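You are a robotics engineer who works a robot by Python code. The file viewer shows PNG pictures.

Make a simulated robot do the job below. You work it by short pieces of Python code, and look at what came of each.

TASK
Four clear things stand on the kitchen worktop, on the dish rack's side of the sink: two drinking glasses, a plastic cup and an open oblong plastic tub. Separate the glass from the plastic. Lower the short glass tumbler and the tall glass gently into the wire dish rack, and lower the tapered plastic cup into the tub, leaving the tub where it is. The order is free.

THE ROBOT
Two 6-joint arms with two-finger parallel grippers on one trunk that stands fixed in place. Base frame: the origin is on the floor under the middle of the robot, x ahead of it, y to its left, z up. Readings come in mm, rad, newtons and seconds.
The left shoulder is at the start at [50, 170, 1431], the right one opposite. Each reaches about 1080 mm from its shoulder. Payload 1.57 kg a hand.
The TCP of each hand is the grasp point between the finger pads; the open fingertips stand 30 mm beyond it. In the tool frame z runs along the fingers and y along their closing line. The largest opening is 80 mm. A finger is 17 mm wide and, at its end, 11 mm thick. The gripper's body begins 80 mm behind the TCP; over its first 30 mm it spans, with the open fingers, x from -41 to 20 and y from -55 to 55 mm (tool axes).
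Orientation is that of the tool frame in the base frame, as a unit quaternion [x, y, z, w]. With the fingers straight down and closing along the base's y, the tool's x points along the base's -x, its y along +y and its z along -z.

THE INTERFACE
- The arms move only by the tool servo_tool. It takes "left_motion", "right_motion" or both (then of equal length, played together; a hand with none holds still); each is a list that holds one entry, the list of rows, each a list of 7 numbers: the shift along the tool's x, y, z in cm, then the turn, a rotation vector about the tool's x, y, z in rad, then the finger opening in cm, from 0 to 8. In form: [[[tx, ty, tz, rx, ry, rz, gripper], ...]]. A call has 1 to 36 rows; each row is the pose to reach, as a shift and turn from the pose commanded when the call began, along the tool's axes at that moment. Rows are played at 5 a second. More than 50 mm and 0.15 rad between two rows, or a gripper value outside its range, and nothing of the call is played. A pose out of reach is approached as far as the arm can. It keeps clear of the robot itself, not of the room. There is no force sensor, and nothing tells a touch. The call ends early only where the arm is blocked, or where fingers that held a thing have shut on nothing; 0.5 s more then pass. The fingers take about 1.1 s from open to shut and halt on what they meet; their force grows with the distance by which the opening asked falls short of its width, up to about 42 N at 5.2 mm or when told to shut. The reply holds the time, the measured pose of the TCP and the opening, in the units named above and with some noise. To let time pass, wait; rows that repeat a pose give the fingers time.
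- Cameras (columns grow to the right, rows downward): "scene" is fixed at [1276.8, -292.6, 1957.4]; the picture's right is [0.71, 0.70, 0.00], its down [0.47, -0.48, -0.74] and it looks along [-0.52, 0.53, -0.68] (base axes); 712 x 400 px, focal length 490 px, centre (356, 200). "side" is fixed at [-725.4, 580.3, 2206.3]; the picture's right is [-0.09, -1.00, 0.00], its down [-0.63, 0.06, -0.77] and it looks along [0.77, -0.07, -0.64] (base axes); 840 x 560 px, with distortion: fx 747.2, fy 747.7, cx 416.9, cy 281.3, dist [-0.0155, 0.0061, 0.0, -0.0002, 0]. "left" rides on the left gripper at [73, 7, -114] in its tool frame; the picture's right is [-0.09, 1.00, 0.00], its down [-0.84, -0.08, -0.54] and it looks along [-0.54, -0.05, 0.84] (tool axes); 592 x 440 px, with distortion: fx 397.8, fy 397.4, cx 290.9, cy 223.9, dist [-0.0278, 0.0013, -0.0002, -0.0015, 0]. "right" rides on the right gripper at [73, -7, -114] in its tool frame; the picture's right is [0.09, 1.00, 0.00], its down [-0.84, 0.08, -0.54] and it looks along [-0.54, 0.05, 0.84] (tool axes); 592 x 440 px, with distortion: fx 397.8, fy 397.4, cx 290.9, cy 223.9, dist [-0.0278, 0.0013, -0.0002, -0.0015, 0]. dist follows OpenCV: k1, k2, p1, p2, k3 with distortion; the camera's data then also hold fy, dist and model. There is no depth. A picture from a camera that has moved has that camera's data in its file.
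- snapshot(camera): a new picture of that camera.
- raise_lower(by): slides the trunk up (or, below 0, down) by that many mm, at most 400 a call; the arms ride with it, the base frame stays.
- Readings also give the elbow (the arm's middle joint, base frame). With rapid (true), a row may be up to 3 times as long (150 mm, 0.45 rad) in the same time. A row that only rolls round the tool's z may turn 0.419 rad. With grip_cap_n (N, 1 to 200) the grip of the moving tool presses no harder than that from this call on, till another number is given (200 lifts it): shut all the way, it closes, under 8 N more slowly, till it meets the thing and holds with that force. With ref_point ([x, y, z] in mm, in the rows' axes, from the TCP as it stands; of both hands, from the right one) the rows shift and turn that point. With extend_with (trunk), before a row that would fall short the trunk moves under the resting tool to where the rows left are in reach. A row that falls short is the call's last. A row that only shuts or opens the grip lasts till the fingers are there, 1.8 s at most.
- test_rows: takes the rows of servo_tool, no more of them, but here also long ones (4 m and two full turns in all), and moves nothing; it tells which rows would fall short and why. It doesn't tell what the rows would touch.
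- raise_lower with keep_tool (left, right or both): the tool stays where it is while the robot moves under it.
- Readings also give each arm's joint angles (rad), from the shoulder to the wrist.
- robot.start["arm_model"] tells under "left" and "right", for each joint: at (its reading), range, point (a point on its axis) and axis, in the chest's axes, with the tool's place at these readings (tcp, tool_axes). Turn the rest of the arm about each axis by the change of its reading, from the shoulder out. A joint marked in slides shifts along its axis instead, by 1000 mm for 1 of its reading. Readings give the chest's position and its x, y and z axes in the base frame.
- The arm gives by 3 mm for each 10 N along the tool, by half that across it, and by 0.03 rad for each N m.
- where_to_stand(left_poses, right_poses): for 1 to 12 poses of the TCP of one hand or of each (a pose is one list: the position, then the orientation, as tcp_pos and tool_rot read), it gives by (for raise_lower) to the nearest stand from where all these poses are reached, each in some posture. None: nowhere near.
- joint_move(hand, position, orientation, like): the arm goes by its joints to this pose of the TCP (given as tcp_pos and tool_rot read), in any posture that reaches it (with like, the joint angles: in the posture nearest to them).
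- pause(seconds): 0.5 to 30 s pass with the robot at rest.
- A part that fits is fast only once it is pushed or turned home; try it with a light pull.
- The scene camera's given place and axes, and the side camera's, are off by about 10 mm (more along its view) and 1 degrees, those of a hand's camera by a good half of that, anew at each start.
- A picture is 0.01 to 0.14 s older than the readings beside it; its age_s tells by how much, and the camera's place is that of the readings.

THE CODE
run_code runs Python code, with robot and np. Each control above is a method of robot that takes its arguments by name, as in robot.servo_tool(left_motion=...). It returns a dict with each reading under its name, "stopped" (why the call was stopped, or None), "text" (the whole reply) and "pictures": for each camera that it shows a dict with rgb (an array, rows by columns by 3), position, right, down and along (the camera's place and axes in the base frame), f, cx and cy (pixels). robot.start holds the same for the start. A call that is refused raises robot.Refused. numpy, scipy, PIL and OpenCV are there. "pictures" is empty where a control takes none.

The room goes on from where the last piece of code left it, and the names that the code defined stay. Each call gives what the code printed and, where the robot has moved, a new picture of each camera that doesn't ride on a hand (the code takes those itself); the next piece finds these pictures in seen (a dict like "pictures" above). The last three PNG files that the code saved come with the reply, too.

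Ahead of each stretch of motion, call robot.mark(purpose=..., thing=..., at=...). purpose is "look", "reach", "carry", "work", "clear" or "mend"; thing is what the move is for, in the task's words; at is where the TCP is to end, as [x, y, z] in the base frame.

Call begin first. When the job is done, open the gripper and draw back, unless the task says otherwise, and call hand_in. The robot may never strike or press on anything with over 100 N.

Request:
begin()

```text
The code runs in /workdir/runs/start0.
clock: 0.0
left_tcp_pos: [205.8, 637.8, 1207.9]
left_tool_rot: [0.0, 1.0, 0.0, 0.001]
left_finger_gap: 79.8
left_joint angles: [1.25, 0.0, 0.047, 0.045, 0.0, -1.571, -1.25]
left_elbow: [172.2, 540.6, 1432.3]
right_tcp_pos: [683.3, 8.3, 1209.3]
right_tool_rot: [0.0, 1.0, -0.001, 0.0]
right_finger_gap: 80.0
right_joint angles: [-0.272, 0.0, 0.119, 0.14, 0.0, -1.571, 0.272]
right_elbow: [584.7, -19.8, 1428.3]
trunk travel left (down, up): [-936.0, 34.0]
chest position: [-0.4, 0.6, 1429.7]
chest axes: [[1.0, 0.0, 0.0], [0.0, 1.0, -0.0009], [0.0, 0.0009, 1.0]]
at 0 s; pictures: scene, side
```

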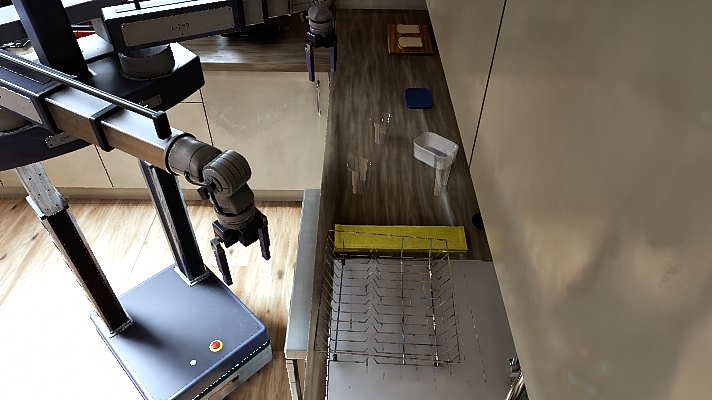

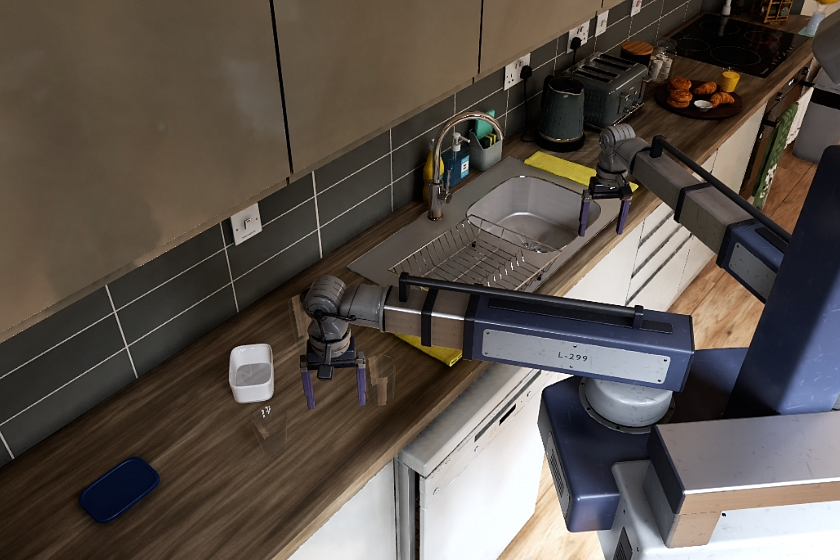

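```python
from PIL import Image
import cv2, json
print(robot.start.keys())
for k,v in robot.start.items():
    if k not in('pictures',): print(k,v)
P={}
for c in ['scene','side','left','right']:
    r=robot.snapshot(camera=c)
    P[c]=r['pictures'][c]
    print(c,{k:v for k,v in P[c].items() if k!='rgb'})
def crop(p,box,s,name):
    im=Image.fromarray(p['rgb']).crop(box); im=im.resize((int(im.width*s),int(im.height*s)),Image.BICUBIC); im.save(name)
crop(P['scene'],(300,80,500,240),6,'a.png')
crop(P['side'],(200,270,440,470),5,'b.png')
Image.fromarray(np.hstack([P['left']['rgb'],P['right']['rgb']])).save('c.png')
```

```text
dict_keys(['stopped', 'text', 'clock', 'left_tcp_pos', 'left_tool_rot', 'left_finger_gap', 'left_joint angles', 'left_elbow', 'right_tcp_pos', 'right_tool_rot', 'right_finger_gap', 'right_joint angles', 'right_elbow', 'trunk travel left (down, up)', 'chest position', 'chest axes', 'pictures', 'arm_model'])
stopped None
text clock: 0.0
left_tcp_pos: [205.8, 637.8, 1207.9]
left_tool_rot: [0.0, 1.0, 0.0, 0.001]
left_finger_gap: 79.8
left_joint angles: [1.25, 0.0, 0.047, 0.045, 0.0, -1.571, -1.25]
left_elbow: [172.2, 540.6, 1432.3]
right_tcp_pos: [683.3, 8.3, 1209.3]
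right_tool_rot: [0.0, 1.0, -0.001, 0.0]
right_finger_gap: 80.0
right_joint angles: [-0.272, 0.0, 0.119, 0.14, 0.0, -1.571, 0.272]
right_elbow: [584.7, -19.8, 1428.3]
trunk travel left (down, up): [-936.0, 34.0]
chest position: [-0.4, 0.6, 1429.7]
chest axes: [[1.0, 0.0, 0.0], [0.0, 1.0, -0.0009], [0.0, 0.0009, 1.0]]
clock 0.0
left_tcp_pos [205.8, 637.8, 1207.9]
left_tool_rot [0.0, 1.0, 0.0, 0.001]
left_finger_gap 79.8
left_joint angles [1.25, 0.0, 0.047, 0.045, 0.0, -1.571, -1.25]
left_elbow [172.2, 540.6, 1432.3]
right_tcp_pos [683.3, 8.3, 1209.3]
right_tool_rot [0.0, 1.0, -0.001, 0.0]
right_finger_gap 80.0
right_joint angles [-0.272, 0.0, 0.119, 0.14, 0.0, -1.571, 0.272]
right_elbow [584.7, -19.8, 1428.3]
trunk travel left (down, up) [-936.0, 34.0]
chest position [-0.4, 0.6, 1429.7]
chest axes [[1.0, 0.0, 0.0], [0.0, 1.0, -0.0009], [0.0, 0.0009, 1.0]]
arm_model {'left': {'at': [1.25, 0.0, 0.04677, 0.04451, 0.0, -1.5708, -1.24983], 'range': [[-1.8675, 1.8675], [0.0, 0.0], [0.0, 0.24435], [0.0, 0.24435], [-2.86234, 2.86234], [-2.00713, 2.00713], [-3.00197, 3.00197]], 'point': [[49.9, 168.8, -109.2], [49.9, 168.7, 0.8], [153.0, 478.9, 1.1], [173.4, 540.2, 1.2], [173.4, 540.2, 1.2], [204.9, 635.1, 1.3], [204.9, 635.1, -63.7]], 'axis': [[0.0, -0.0009, 1.0], [0.0, 0.0, 0.0], [0.3154, 0.949, 0.0009], [0.3154, 0.949, 0.0009], [-0.3154, -0.949, -0.0009], [0.949, -0.3154, -0.0003], [0.0, -0.0008, 1.0]], 'slides': [False, False, True, True, False, False, False], 'tcp': [204.9, 635.2, -218.7], 'tool_axes': [[-1.0, 0.0, 0.0], [0.0, 1.0, 0.0008], [0.0, 0.0008, -1.0]]}, 'right': {'at': [-0.27175, 0.0, 0.11833, 0.13963, 0.0, -1.5708, 0.27175], 'range': [[-1.8675, 1.8675], [0.0, 0.0], [0.0, 0.24435], [0.0, 0.24435], [-2.86234, 2.86234], [-2.00713, 2.00713], [-3.00197, 3.00197]], 'point':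 [[49.9, -171.2, -109.5], [49.9, -171.3, 0.5], [433.6, -64.3, 0.6], [587.4, -21.5, 0.7], [587.4, -21.5, 0.7], [683.7, 5.4, 0.7], [683.7, 5.4, -64.3]], 'axis': [[0.0, 0.0009, -1.0], [0.0, 0.0, 0.0], [0.9633, 0.2685, 0.0003], [0.9633, 0.2685, 0.0003], [0.9633, 0.2685, 0.0003], [0.2685, -0.9633, -0.0008], [0.0001, 0.0008, -1.0]], 'slides': [False, False, True, True, False, False, False], 'tcp': [683.8, 5.6, -219.3], 'tool_axes': [[-1.0, 0.0, -0.0001], [0.0, 1.0, 0.0008], [0.0001, 0.0008, -1.0]]}}
scene {'position': array([1276.8, -292.6, 1957.4]), 'right': array([0.7136, 0.7005, 0.    ]), 'down': array([ 0.4739, -0.4828, -0.7364]), 'along': array([-0.5159,  0.5255, -0.6765]), 'f': 490.0, 'cx': 356.0, 'cy': 200.0, 'age_s': 0.103}
side {'position': array([-725.4,  580.3, 2206.3]), 'right': array([-0.0926, -0.9957,  0.    ]), 'down': array([-0.6341,  0.059 , -0.771 ]), 'along': array([ 0.7677, -0.0714, -0.6369]), 'f': 747.2, 'cx': 416.9, 'cy': 281.3, 'fy': 747.7, 'dist': array([-0.0155,  0.0061,  0.    , -0.0002,  0.    ]), 'model': 'radial', 'age_s': 0.107}
left {'position': array([ 131.1,  644.6, 1323.3]), 'right': array([ 0.0922,  0.9958, -0.0011]), 'down': array([ 0.8374, -0.0769,  0.5412]), 'along': array([ 0.5388, -0.0509, -0.8409]), 'f': 397.8, 'cx': 290.9, 'cy': 223.9, 'fy': 397.4, 'dist': array([-0.0278,  0.0013, -0.0002, -0.0015,  0.    ]), 'model': 'radial', 'age_s': 0.079}
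right {'position': array([6.1200e+02, 3.0000e-01, 1.3253e+03]), 'right': array([-0.0914,  0.9958, -0.0021]), 'down': array([0.8375, 0.078 , 0.5408]), 'along': array([ 0.5387,  0.0476, -0.8411]), 'f': 397.8, 'cx': 290.9, 'cy': 223.9, 'fy': 397.4, 'dist': array([-0.0278,  0.0013, -0.0002, -0.0015,  0.    ]), 'model': 'radial', 'age_s': 0.081}
at 0 s; pictures: a.png, b.png, c.png
```

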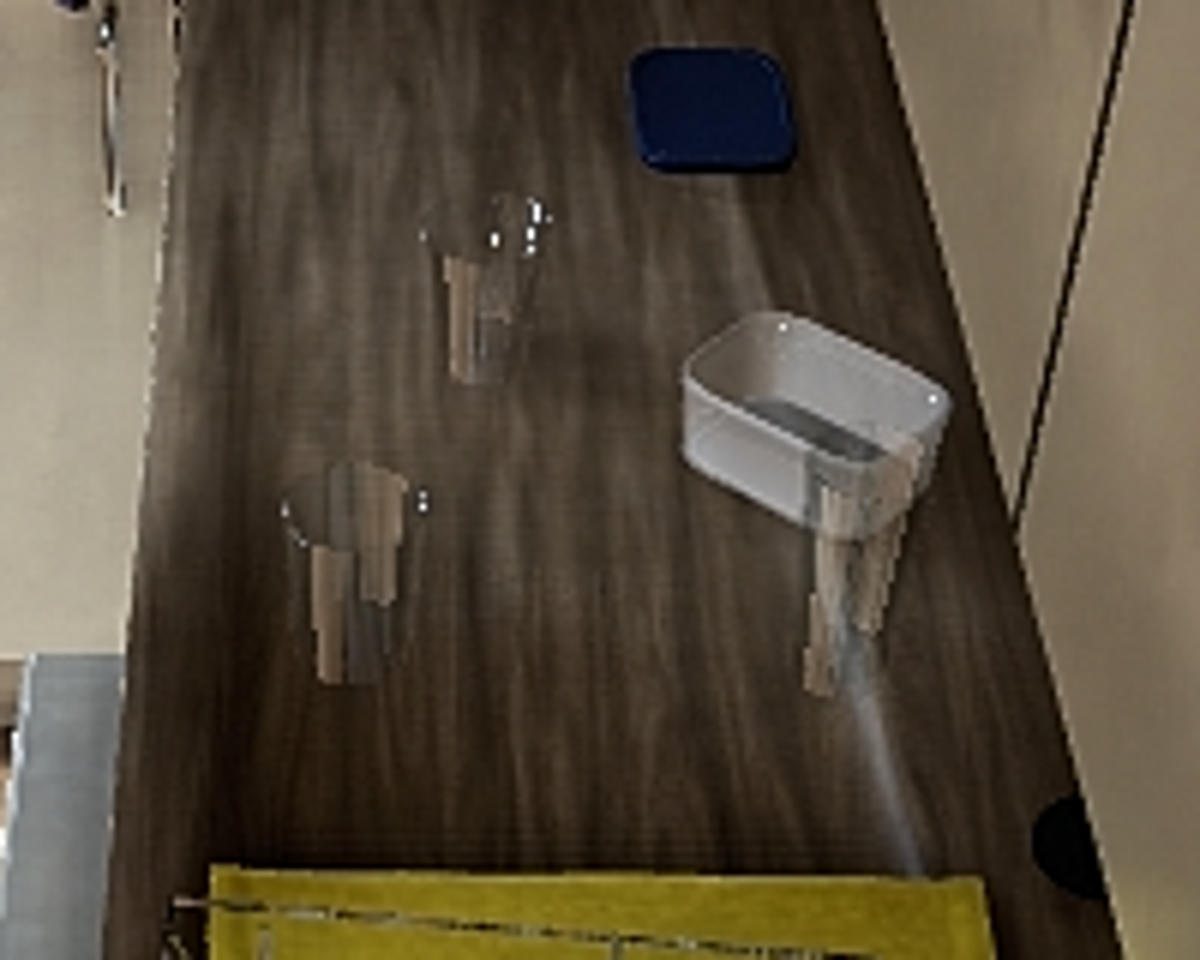

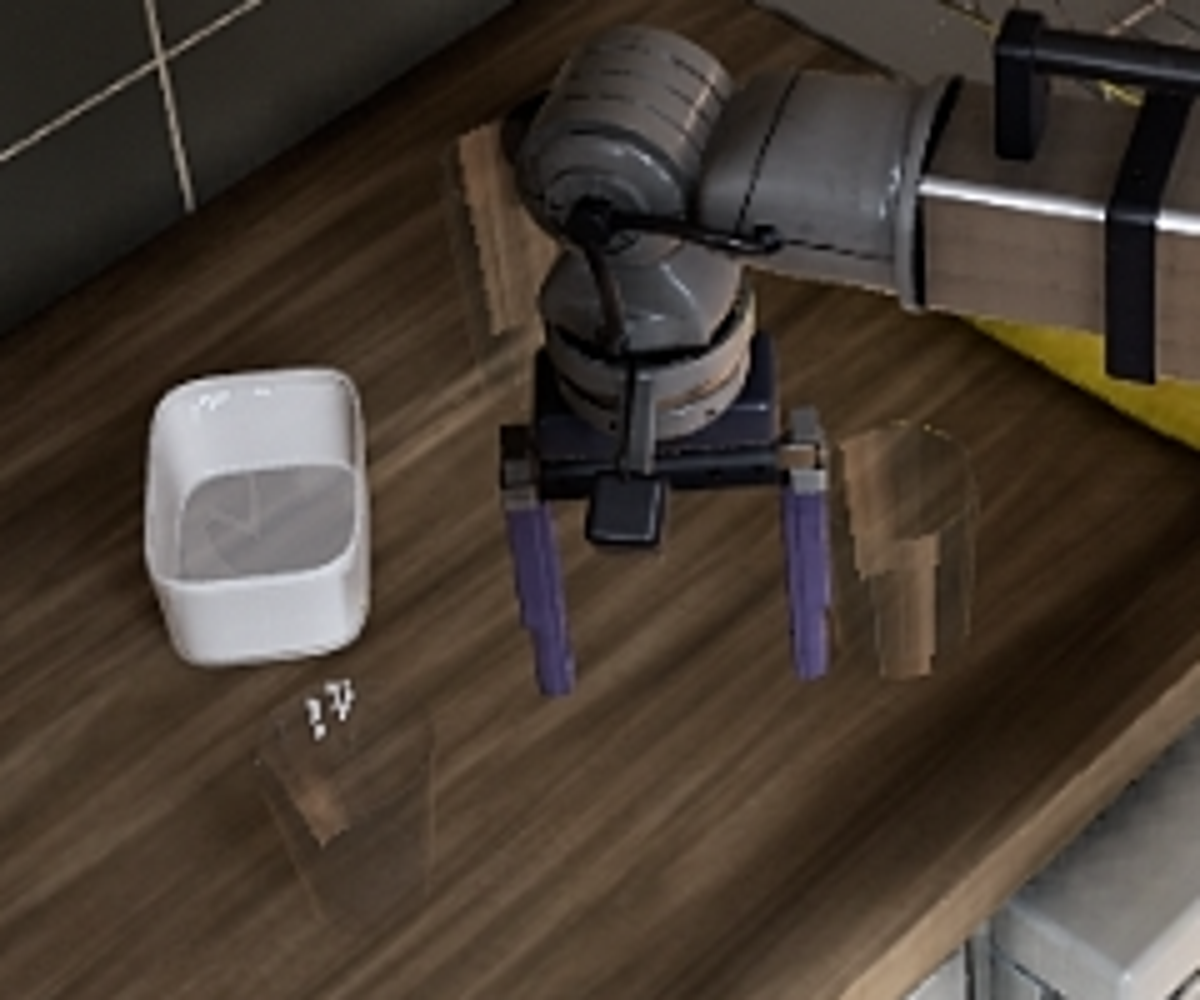

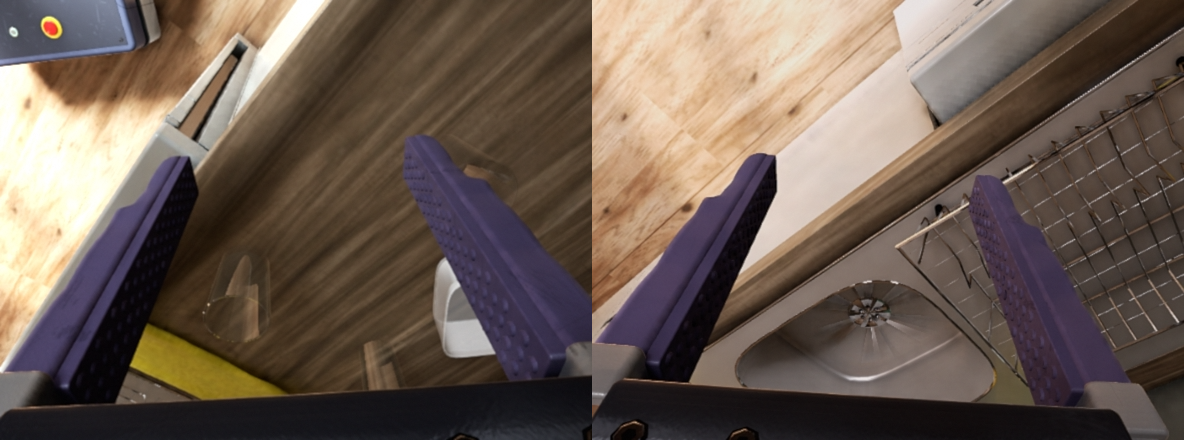

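```python
from scipy.spatial.transform import Rotation as Rot
from PIL import ImageDraw
def avg(c,n=8):
    ps=[robot.snapshot(camera=c)['pictures'][c] for i in range(n)]
    p=dict(ps[-1]); p['rgbf']=np.mean([q['rgb'].astype(float) for q in ps],0); p['rgb']=p['rgbf'].round().astype(np.uint8)
    for k in ['position','right','down','along']:
        p[k]=np.mean([q[k] for q in ps],0)
    return p
def Kof(p): return np.array([[p['f'],0,p['cx']],[0,p.get('fy',p['f']),p['cy']],[0,0,1.]])
def Rof(p):
    M=np.array([p['right'],p['down'],p['along']]); u,s,vt=np.linalg.svd(M); return u@vt
def ray(p,uv):
    d=np.array(p.get('dist',np.zeros(5)),float)
    x=cv2.undistortPoints(np.array([[uv]],float),Kof(p),d)[0,0]
    v=Rof(p).T@np.array([x[0],x[1],1]); return np.array(p['position'],float),v/np.linalg.norm(v)
def proj(p,X):
    X=np.atleast_2d(np.array(X,float)); c=(X-p['position'])@Rof(p).T
    d=np.array(p.get('dist',np.zeros(5)),float)
    return cv2.projectPoints(c.reshape(-1,1,3),np.zeros(3),np.zeros(3),Kof(p),d)[0].reshape(-1,2)
def onz(p,uv,z):
    o,v=ray(p,uv); return o+v*(z-o[2])/v[2]
def tri(*obs):
    A=np.zeros((3,3));b=np.zeros(3);rs=[]
    for p,uv in obs:
        o,v=ray(p,uv);M=np.eye(3)-np.outer(v,v);A+=M;b+=M@o;rs.append((o,M))
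    X=np.linalg.solve(A,b); return X,[round(float(np.linalg.norm(M@(X-o))),1) for o,M in rs]
def view(p,box,s,name,gain=1,gamma=1,curves=(),pts=(),grid=20):
    a=p.get('rgbf',p['rgb']).astype(np.float32)
    a=np.clip(255*(np.clip(a*gain/255,0,1))**gamma,0,255).astype(np.uint8)
    im=Image.fromarray(a).crop(box); im=im.resize((int(im.width*s),int(im.height*s)),Image.BICUBIC)
    d=ImageDraw.Draw(im)
    f=lambda u,v:((u+.5-box[0])*s,(v+.5-box[1])*s)
    if grid:
        for u in range((box[0]//grid+1)*grid,box[2],grid):
            x=f(u,0)[0]; d.line([(x,0),(x,8)],fill='cyan'); d.text((x+2,8),str(u),fill='cyan'); d.line([(x,im.height-8),(x,im.height)],fill='cyan')
        for v in range((box[1]//grid+1)*grid,box[3],grid):
            y=f(0,v)[1]; d.line([(0,y),(8,y)],fill='cyan'); d.text((10,y-5),str(v),fill='cyan'); d.line([(im.width-8,y),(im.width,y)],fill='cyan')
    for c in curves:
        uv=proj(p,c); d.line([f(*q) for q in uv],fill=(0,255,0),width=1)
    for X in pts:
        x,y=f(*proj(p,X)[0]); d.ellipse([x-2,y-2,x+2,y+2],outline='red')
    im.save(name); return im
for c in ['scene','side','left','right']: P[c]=avg(c)
P0=dict(P)
view(P['scene'],(330,100,480,210),8,'a.png',gamma=.75,grid=10)
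view(P['side'],(210,280,420,470),5.5,'b.png',gamma=.75,grid=10)
view(P['left'],(150,100,560,410),3,'c.png',gamma=.75)
print(robot.snapshot(camera='left')['text'])
```

```text
taken
at 0 s; pictures: a.png, b.png, c.png
```

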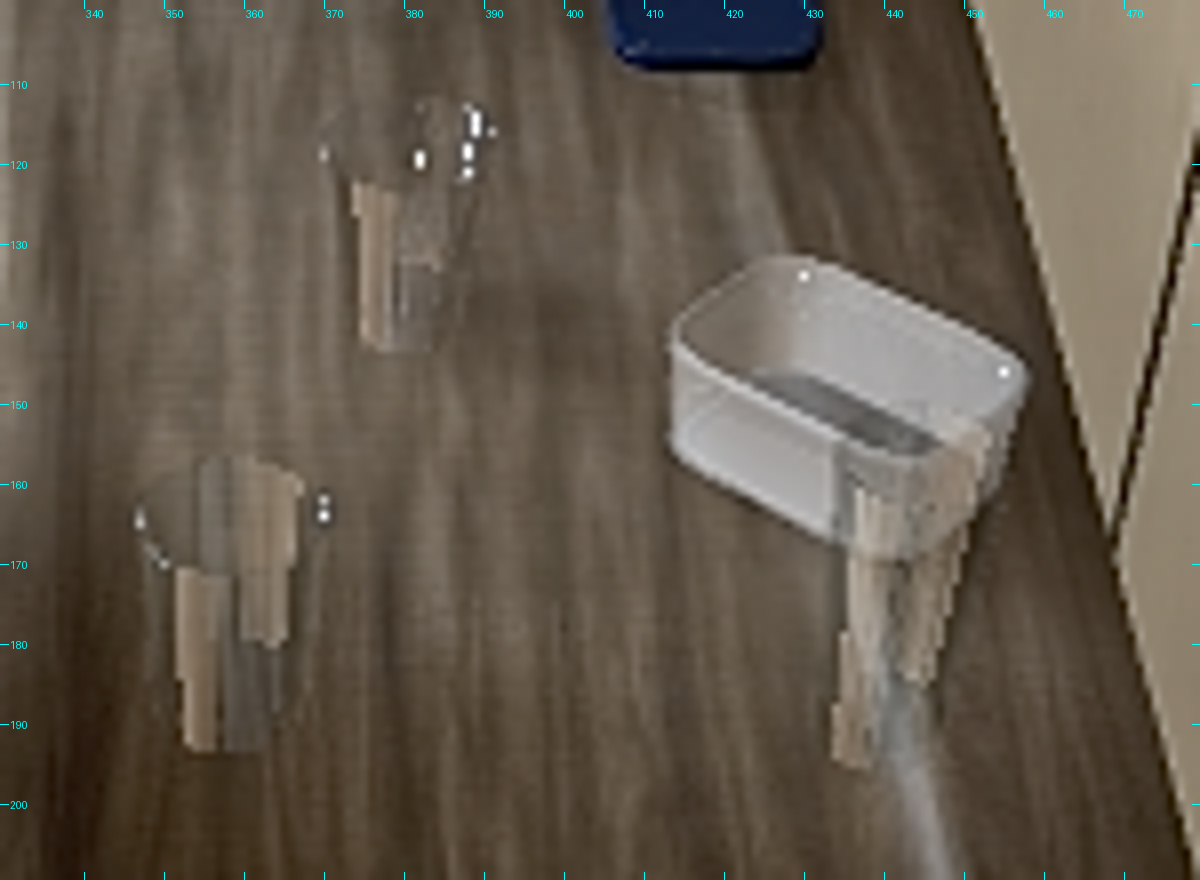

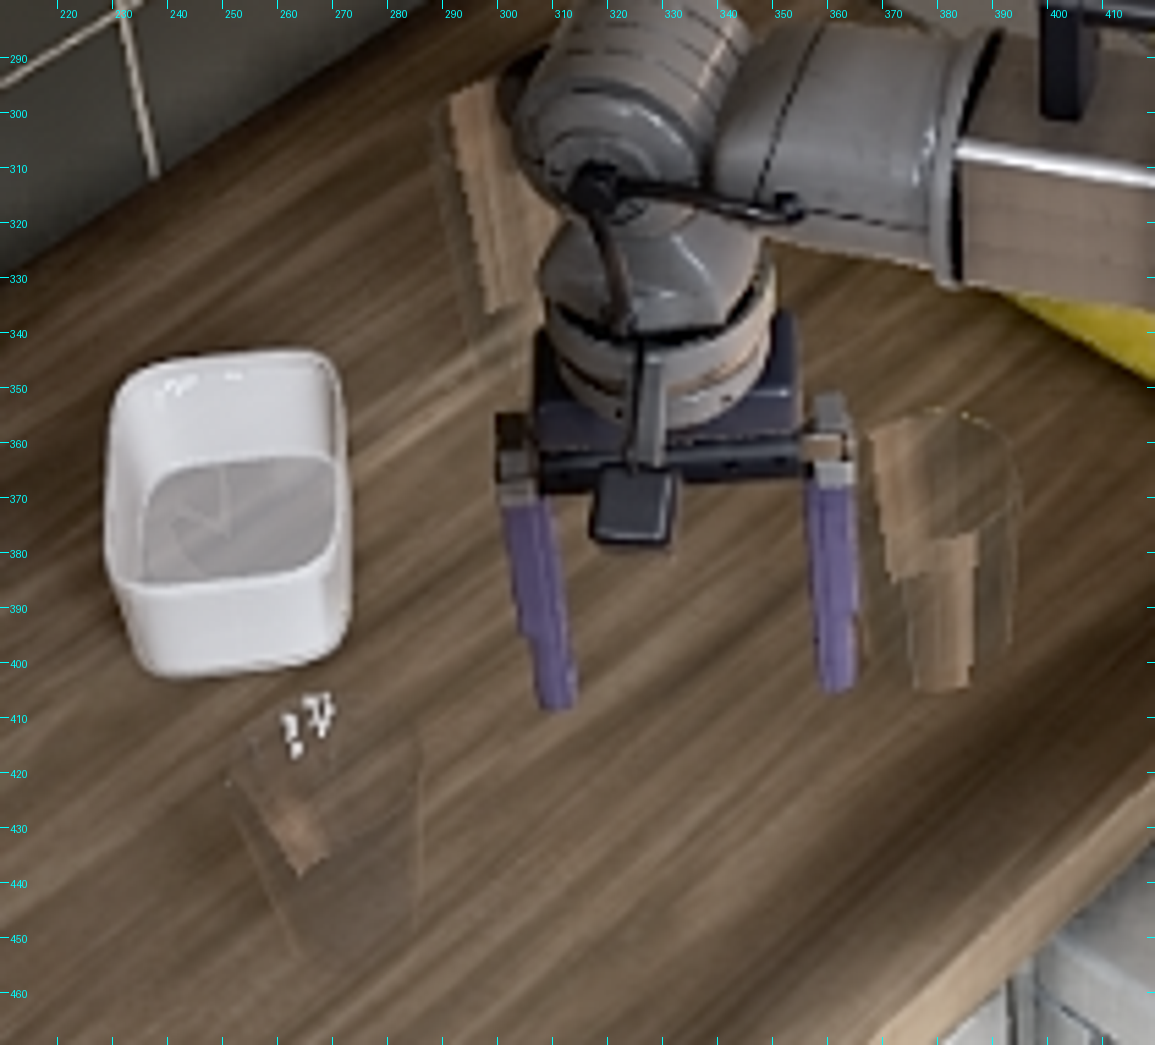

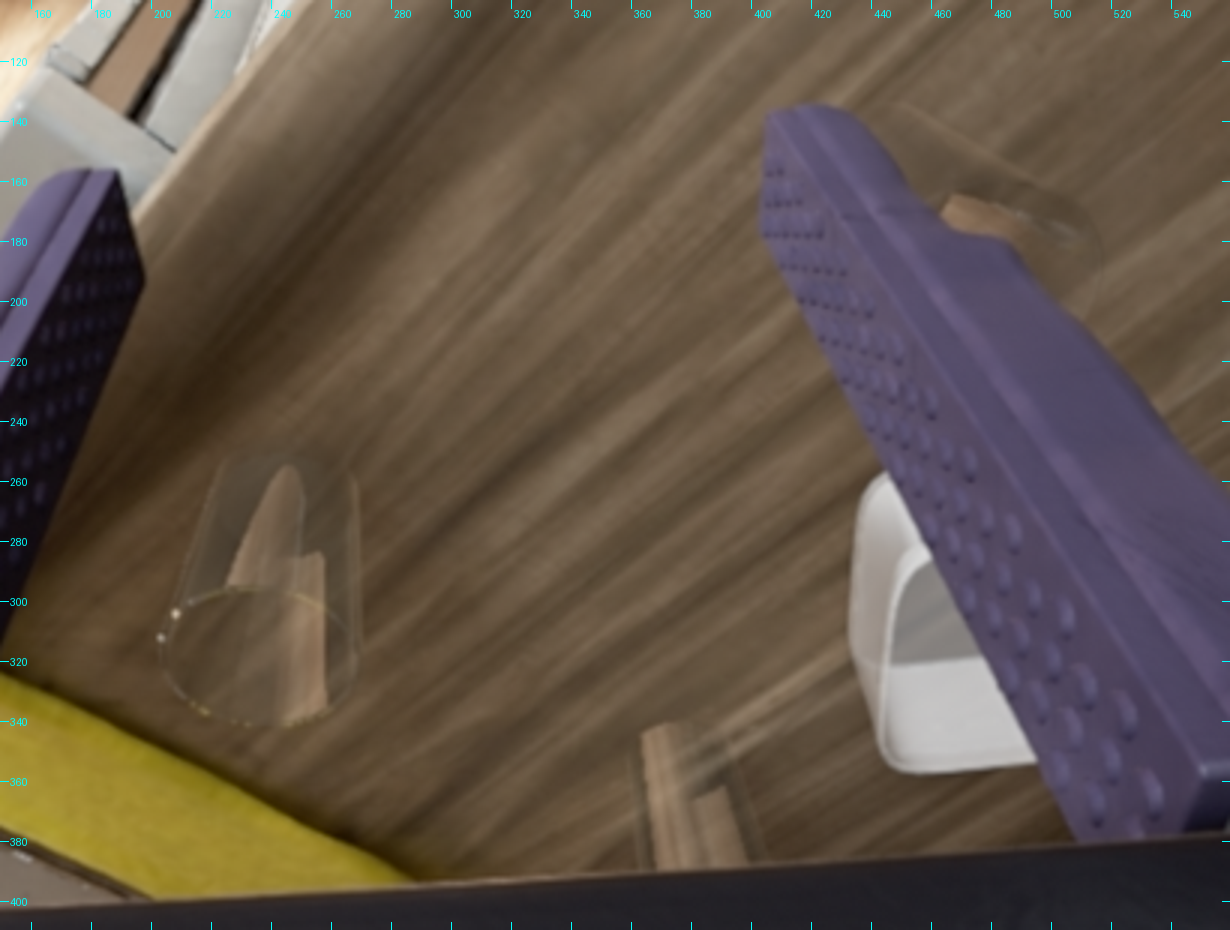

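```python
view(P['scene'],(300,210,500,400),6,'a.png',gamma=.75,grid=10)
view(P['side'],(330,170,650,390),4,'b.png',gamma=.75,grid=10)
view(P['right'],(270,0,592,420),3,'c.png',gamma=.75)
S,D,L,R=P['scene'],P['side'],P['left'],P['right']
print('tumbler rim',tri((S,(358.5,163.7)),(D,(380,365.5)),(L,(235.5,318.5))))
print('tumbler rim',tri((S,(358.5,163.7)),(D,(380,365.5))))
print('cup rim',tri((S,(380.5,117.5)),(D,(268,418.5))))
print('lid',tri((S,(418.5,97.5)),(D,(119,488))))
```

```text
tumbler rim (array([ 443.05736482,  557.64931001, 1011.74633808]), [7.7, 9.0, 5.1])
tumbler rim (array([ 440.82319016,  560.66648691, 1008.13626902]), [7.5, 7.5])
cup rim (array([ 313.80032202,  800.45733984, 1006.50782553]), [8.6, 8.6])
lid (array([ 237.12944892, 1111.83796941,  918.40593738]), [12.7, 12.7])
at 0 s; pictures: a.png, b.png, c.png
```

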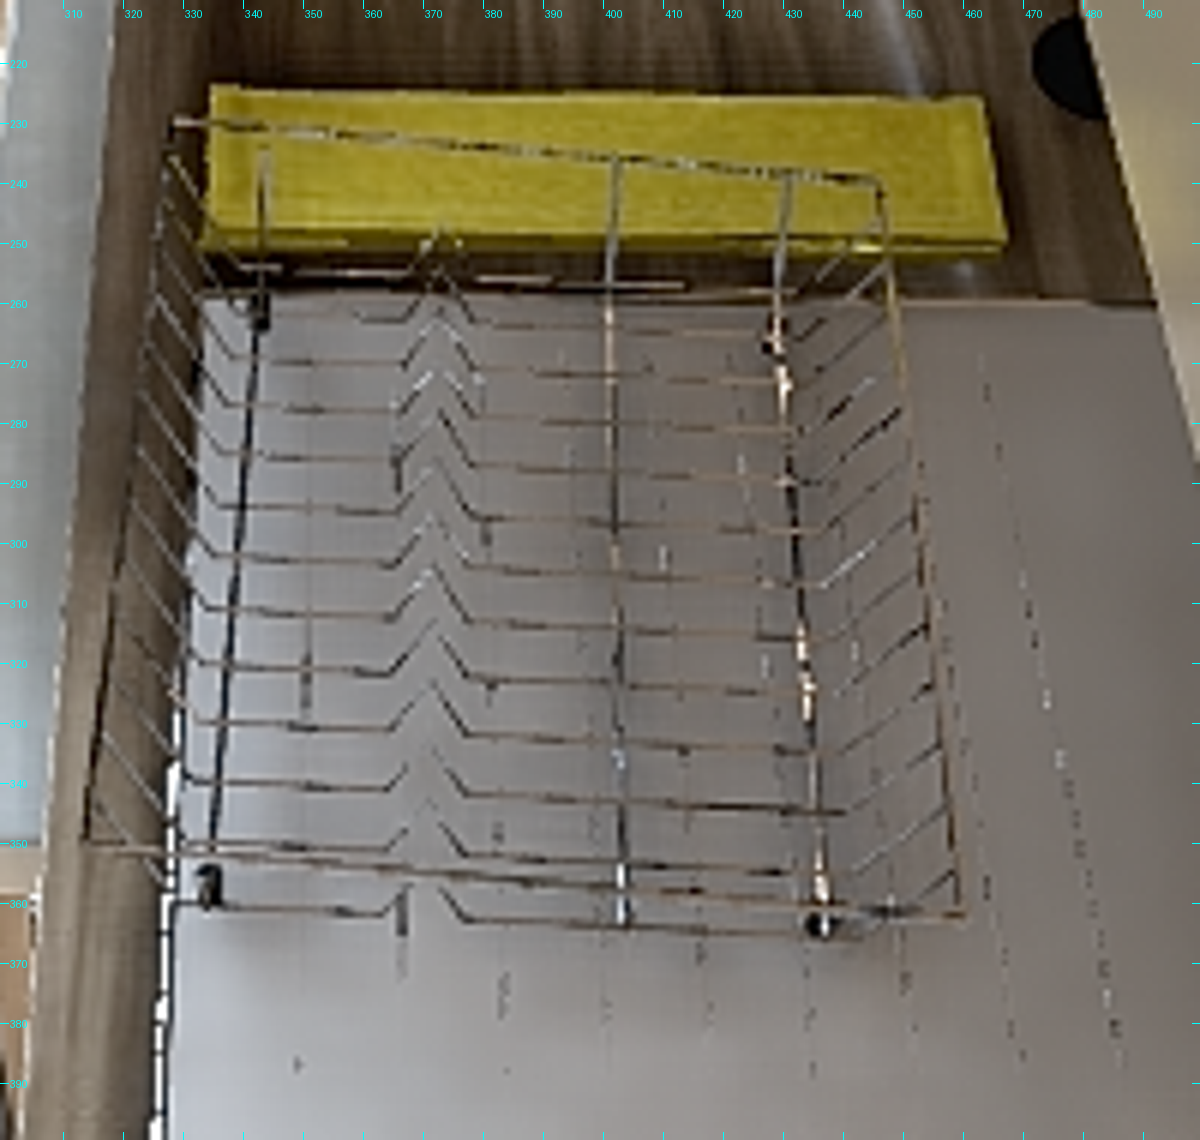

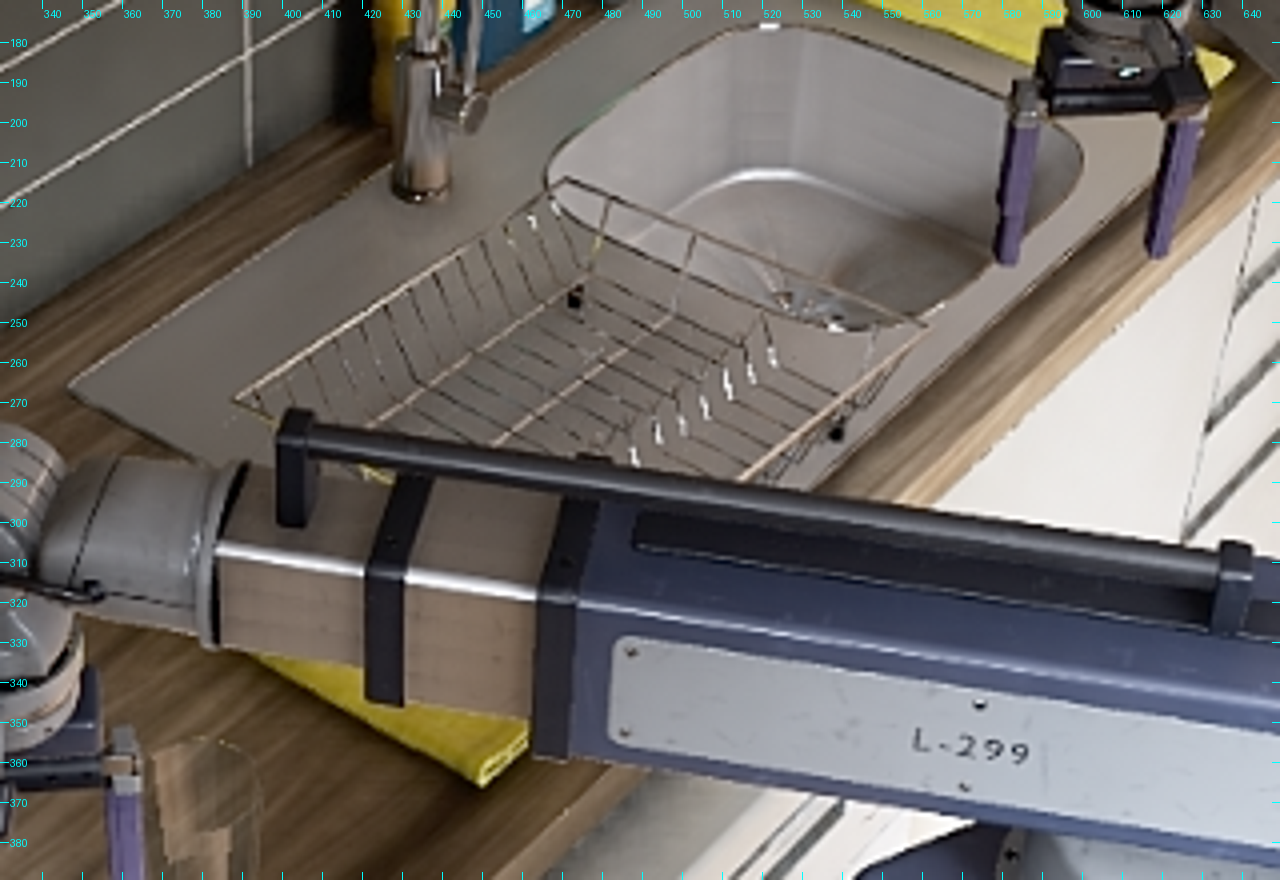

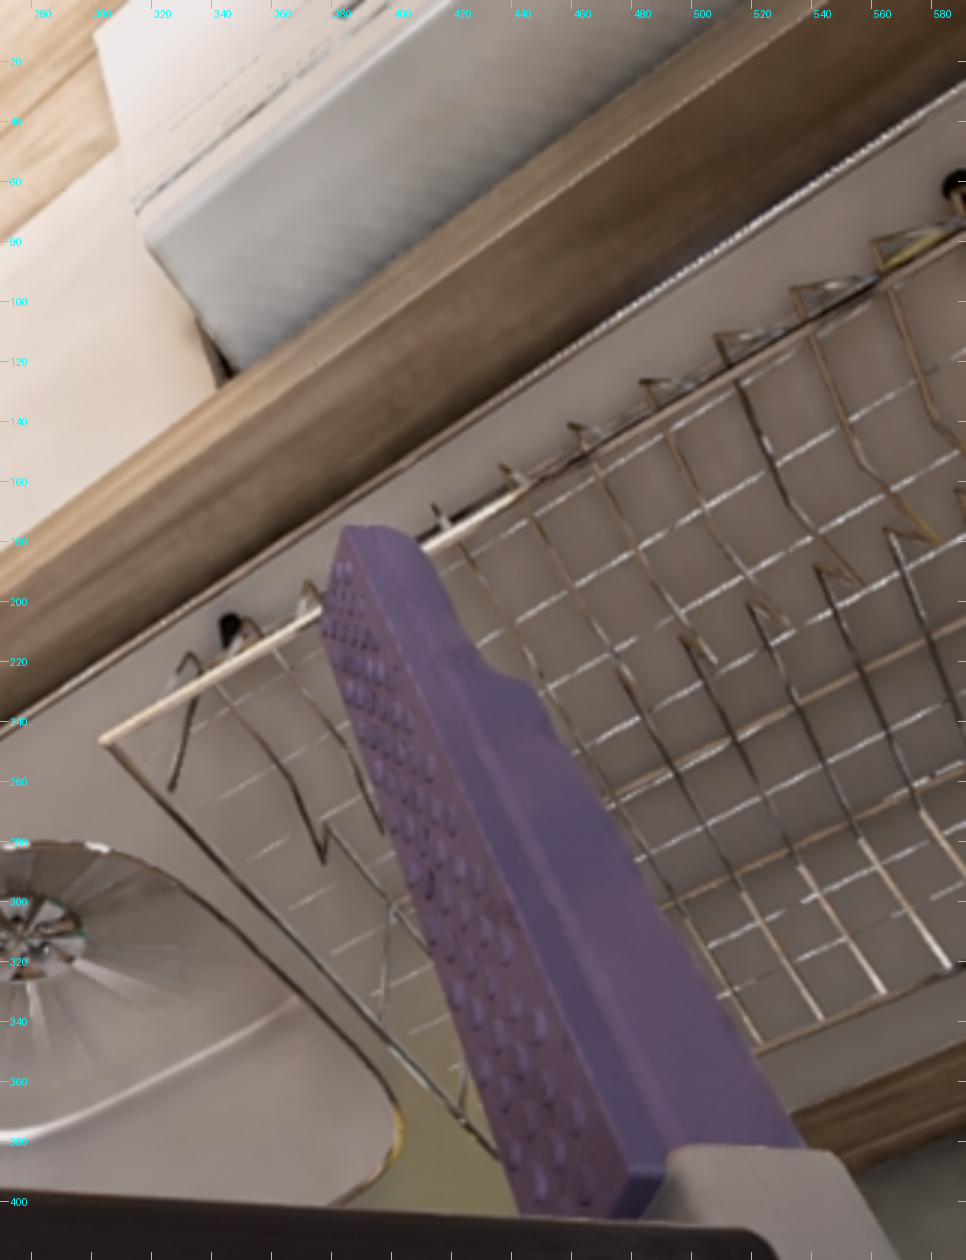

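```python
def tips(pos,quat,gap=80):
    Rm=Rot.from_quat(quat).as_matrix(); out=[]
    for s in(1,-1):
        out.append([np.array(pos)+Rm@np.array([x,s*y,30]) for x,y in[(-8.5,gap/2),(8.5,gap/2),(8.5,gap/2+11),(-8.5,gap/2+11),(-8.5,gap/2)]])
    return out
st=robot.start
tl=tips(st['left_tcp_pos'],st['left_tool_rot']); tr=tips(st['right_tcp_pos'],st['right_tool_rot'])
def montage(ims,name):
    W=sum(i.width for i in ims);H=max(i.height for i in ims);m=Image.new('RGB',(W,H));x=0
    for i in ims: m.paste(i,(x,0));x+=i.width
    m.save(name)
montage([view(S,(295,25,355,105),9,'/tmp/t.png',gamma=.6,curves=tl,grid=10),view(S,(205,220,285,300),9,'/tmp/t.png',gamma=.6,curves=tr,grid=10)],'a.png')
montage([view(D,(295,360,375,430),9,'/tmp/t.png',gamma=.6,curves=tl,grid=10),view(D,(565,190,645,260),9,'/tmp/t.png',gamma=.6,curves=tr,grid=10)],'b.png')
montage([view(L,(120,80,480,300),2.2,'/tmp/t.png',gamma=.6,curves=tl),view(R,(100,80,460,300),2.2,'/tmp/t.png',gamma=.6,curves=tr)],'c.png')
```

```text
at 0 s; pictures: b.png, t.png, c.png
```

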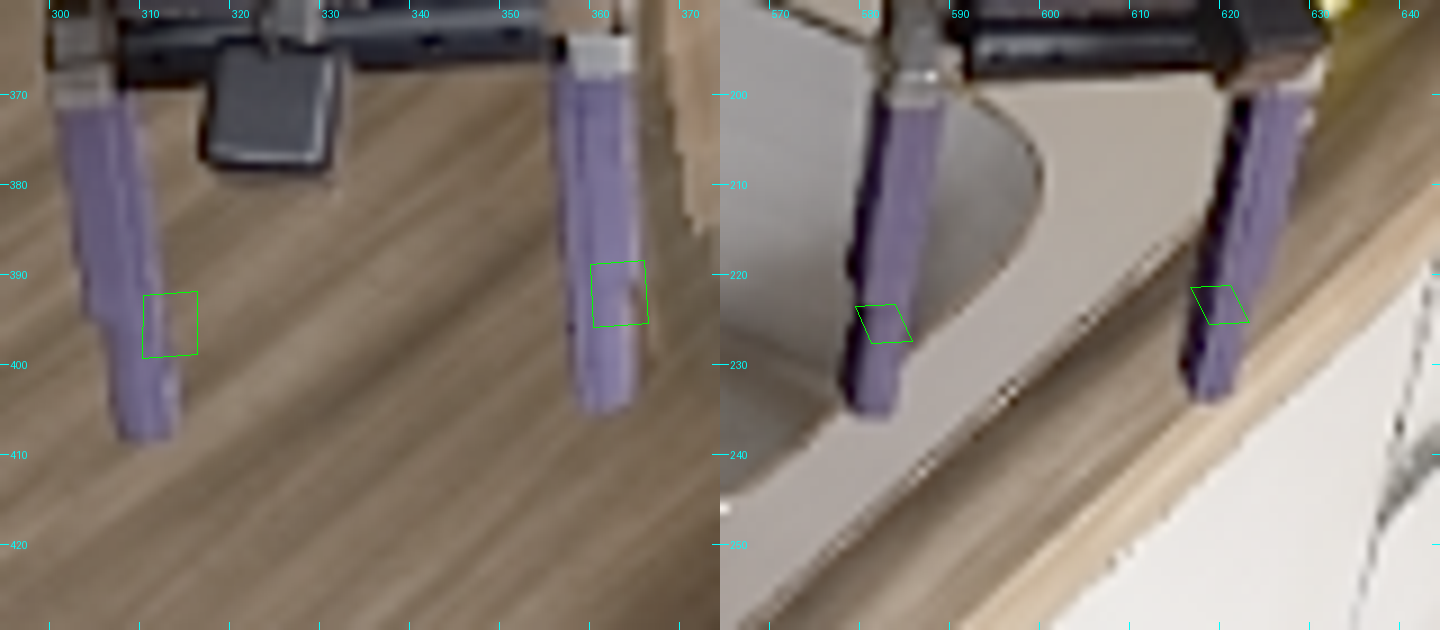

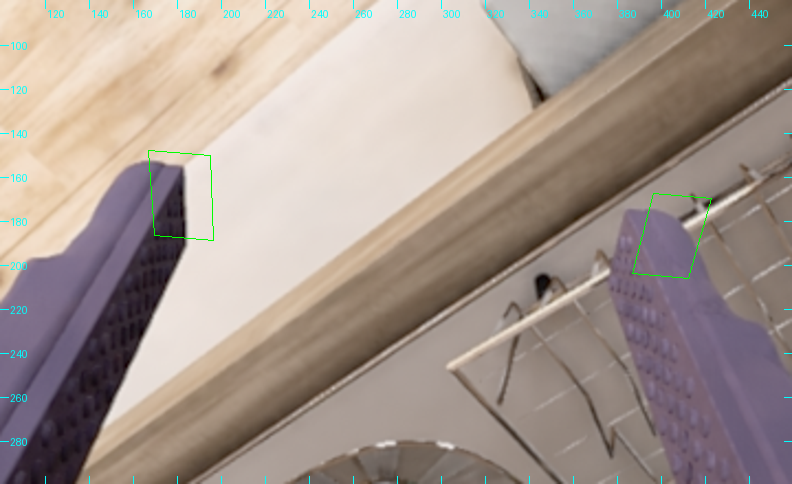

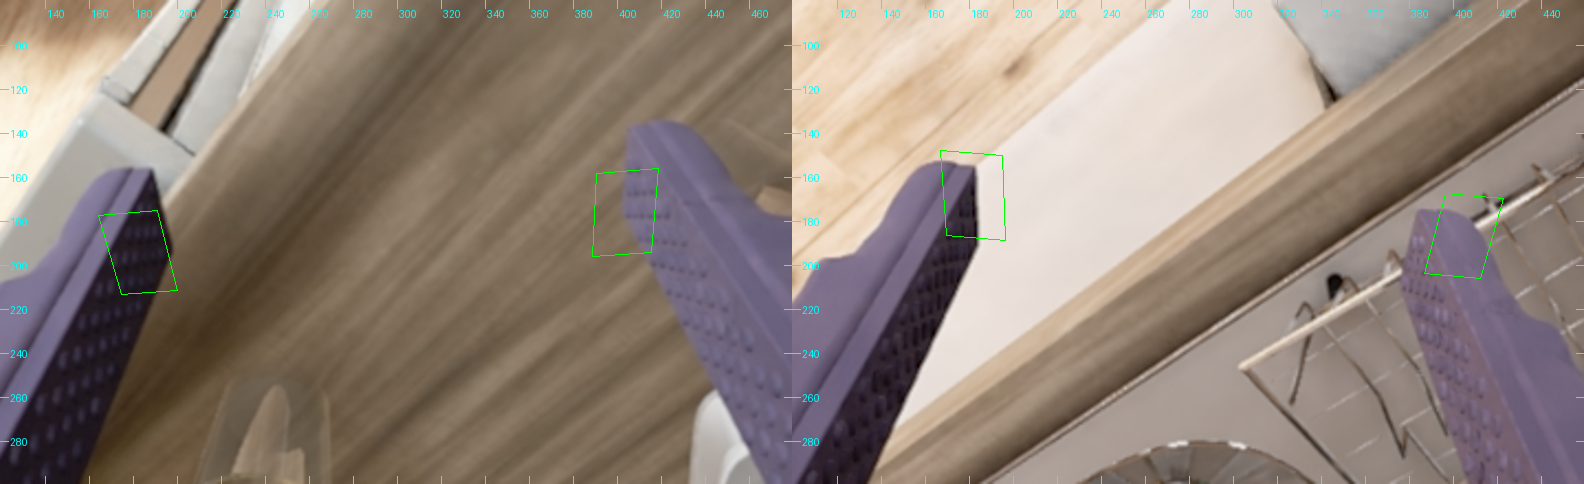

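View /workdir/runs/start0/a.png

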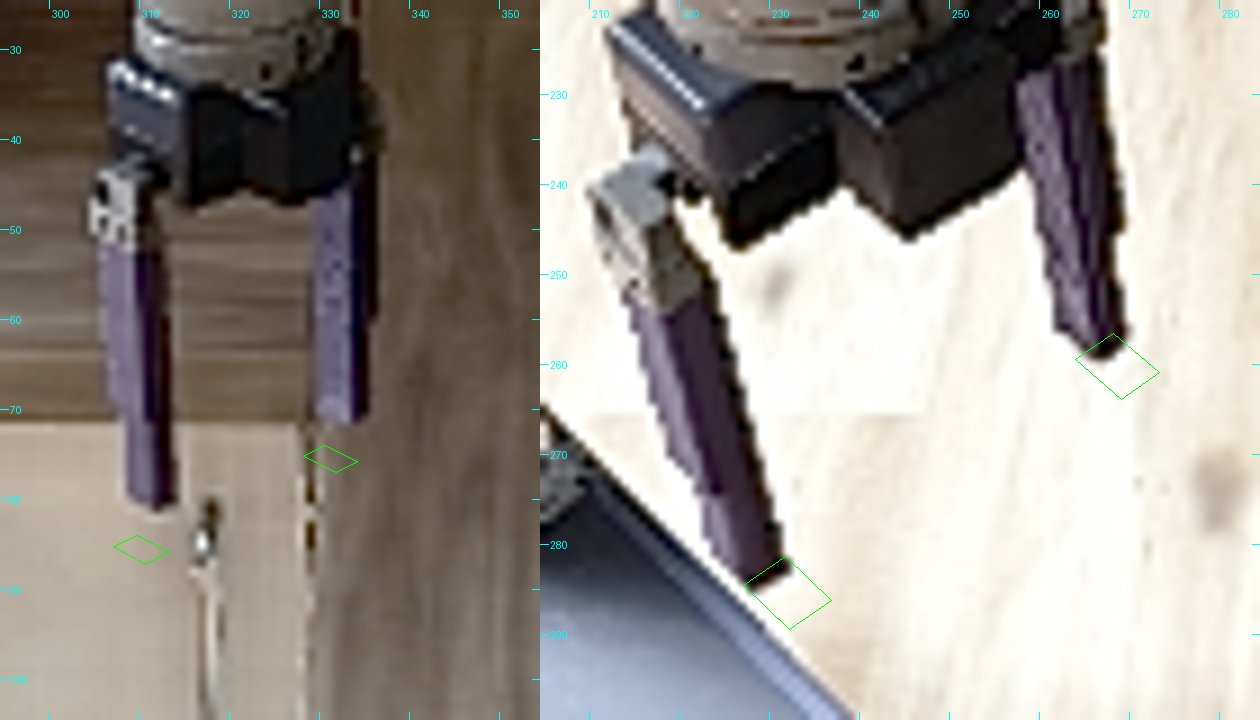

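```python
view(L,(0,0,592,440),2.5,'l.png',gamma=.65)
view(R,(0,0,592,440),2.5,'r.png',gamma=.65)
view(D,(60,330,560,560),3,'d.png',gamma=.7)
```

```text
at 0 s; pictures: l.png, r.png, d.png
```

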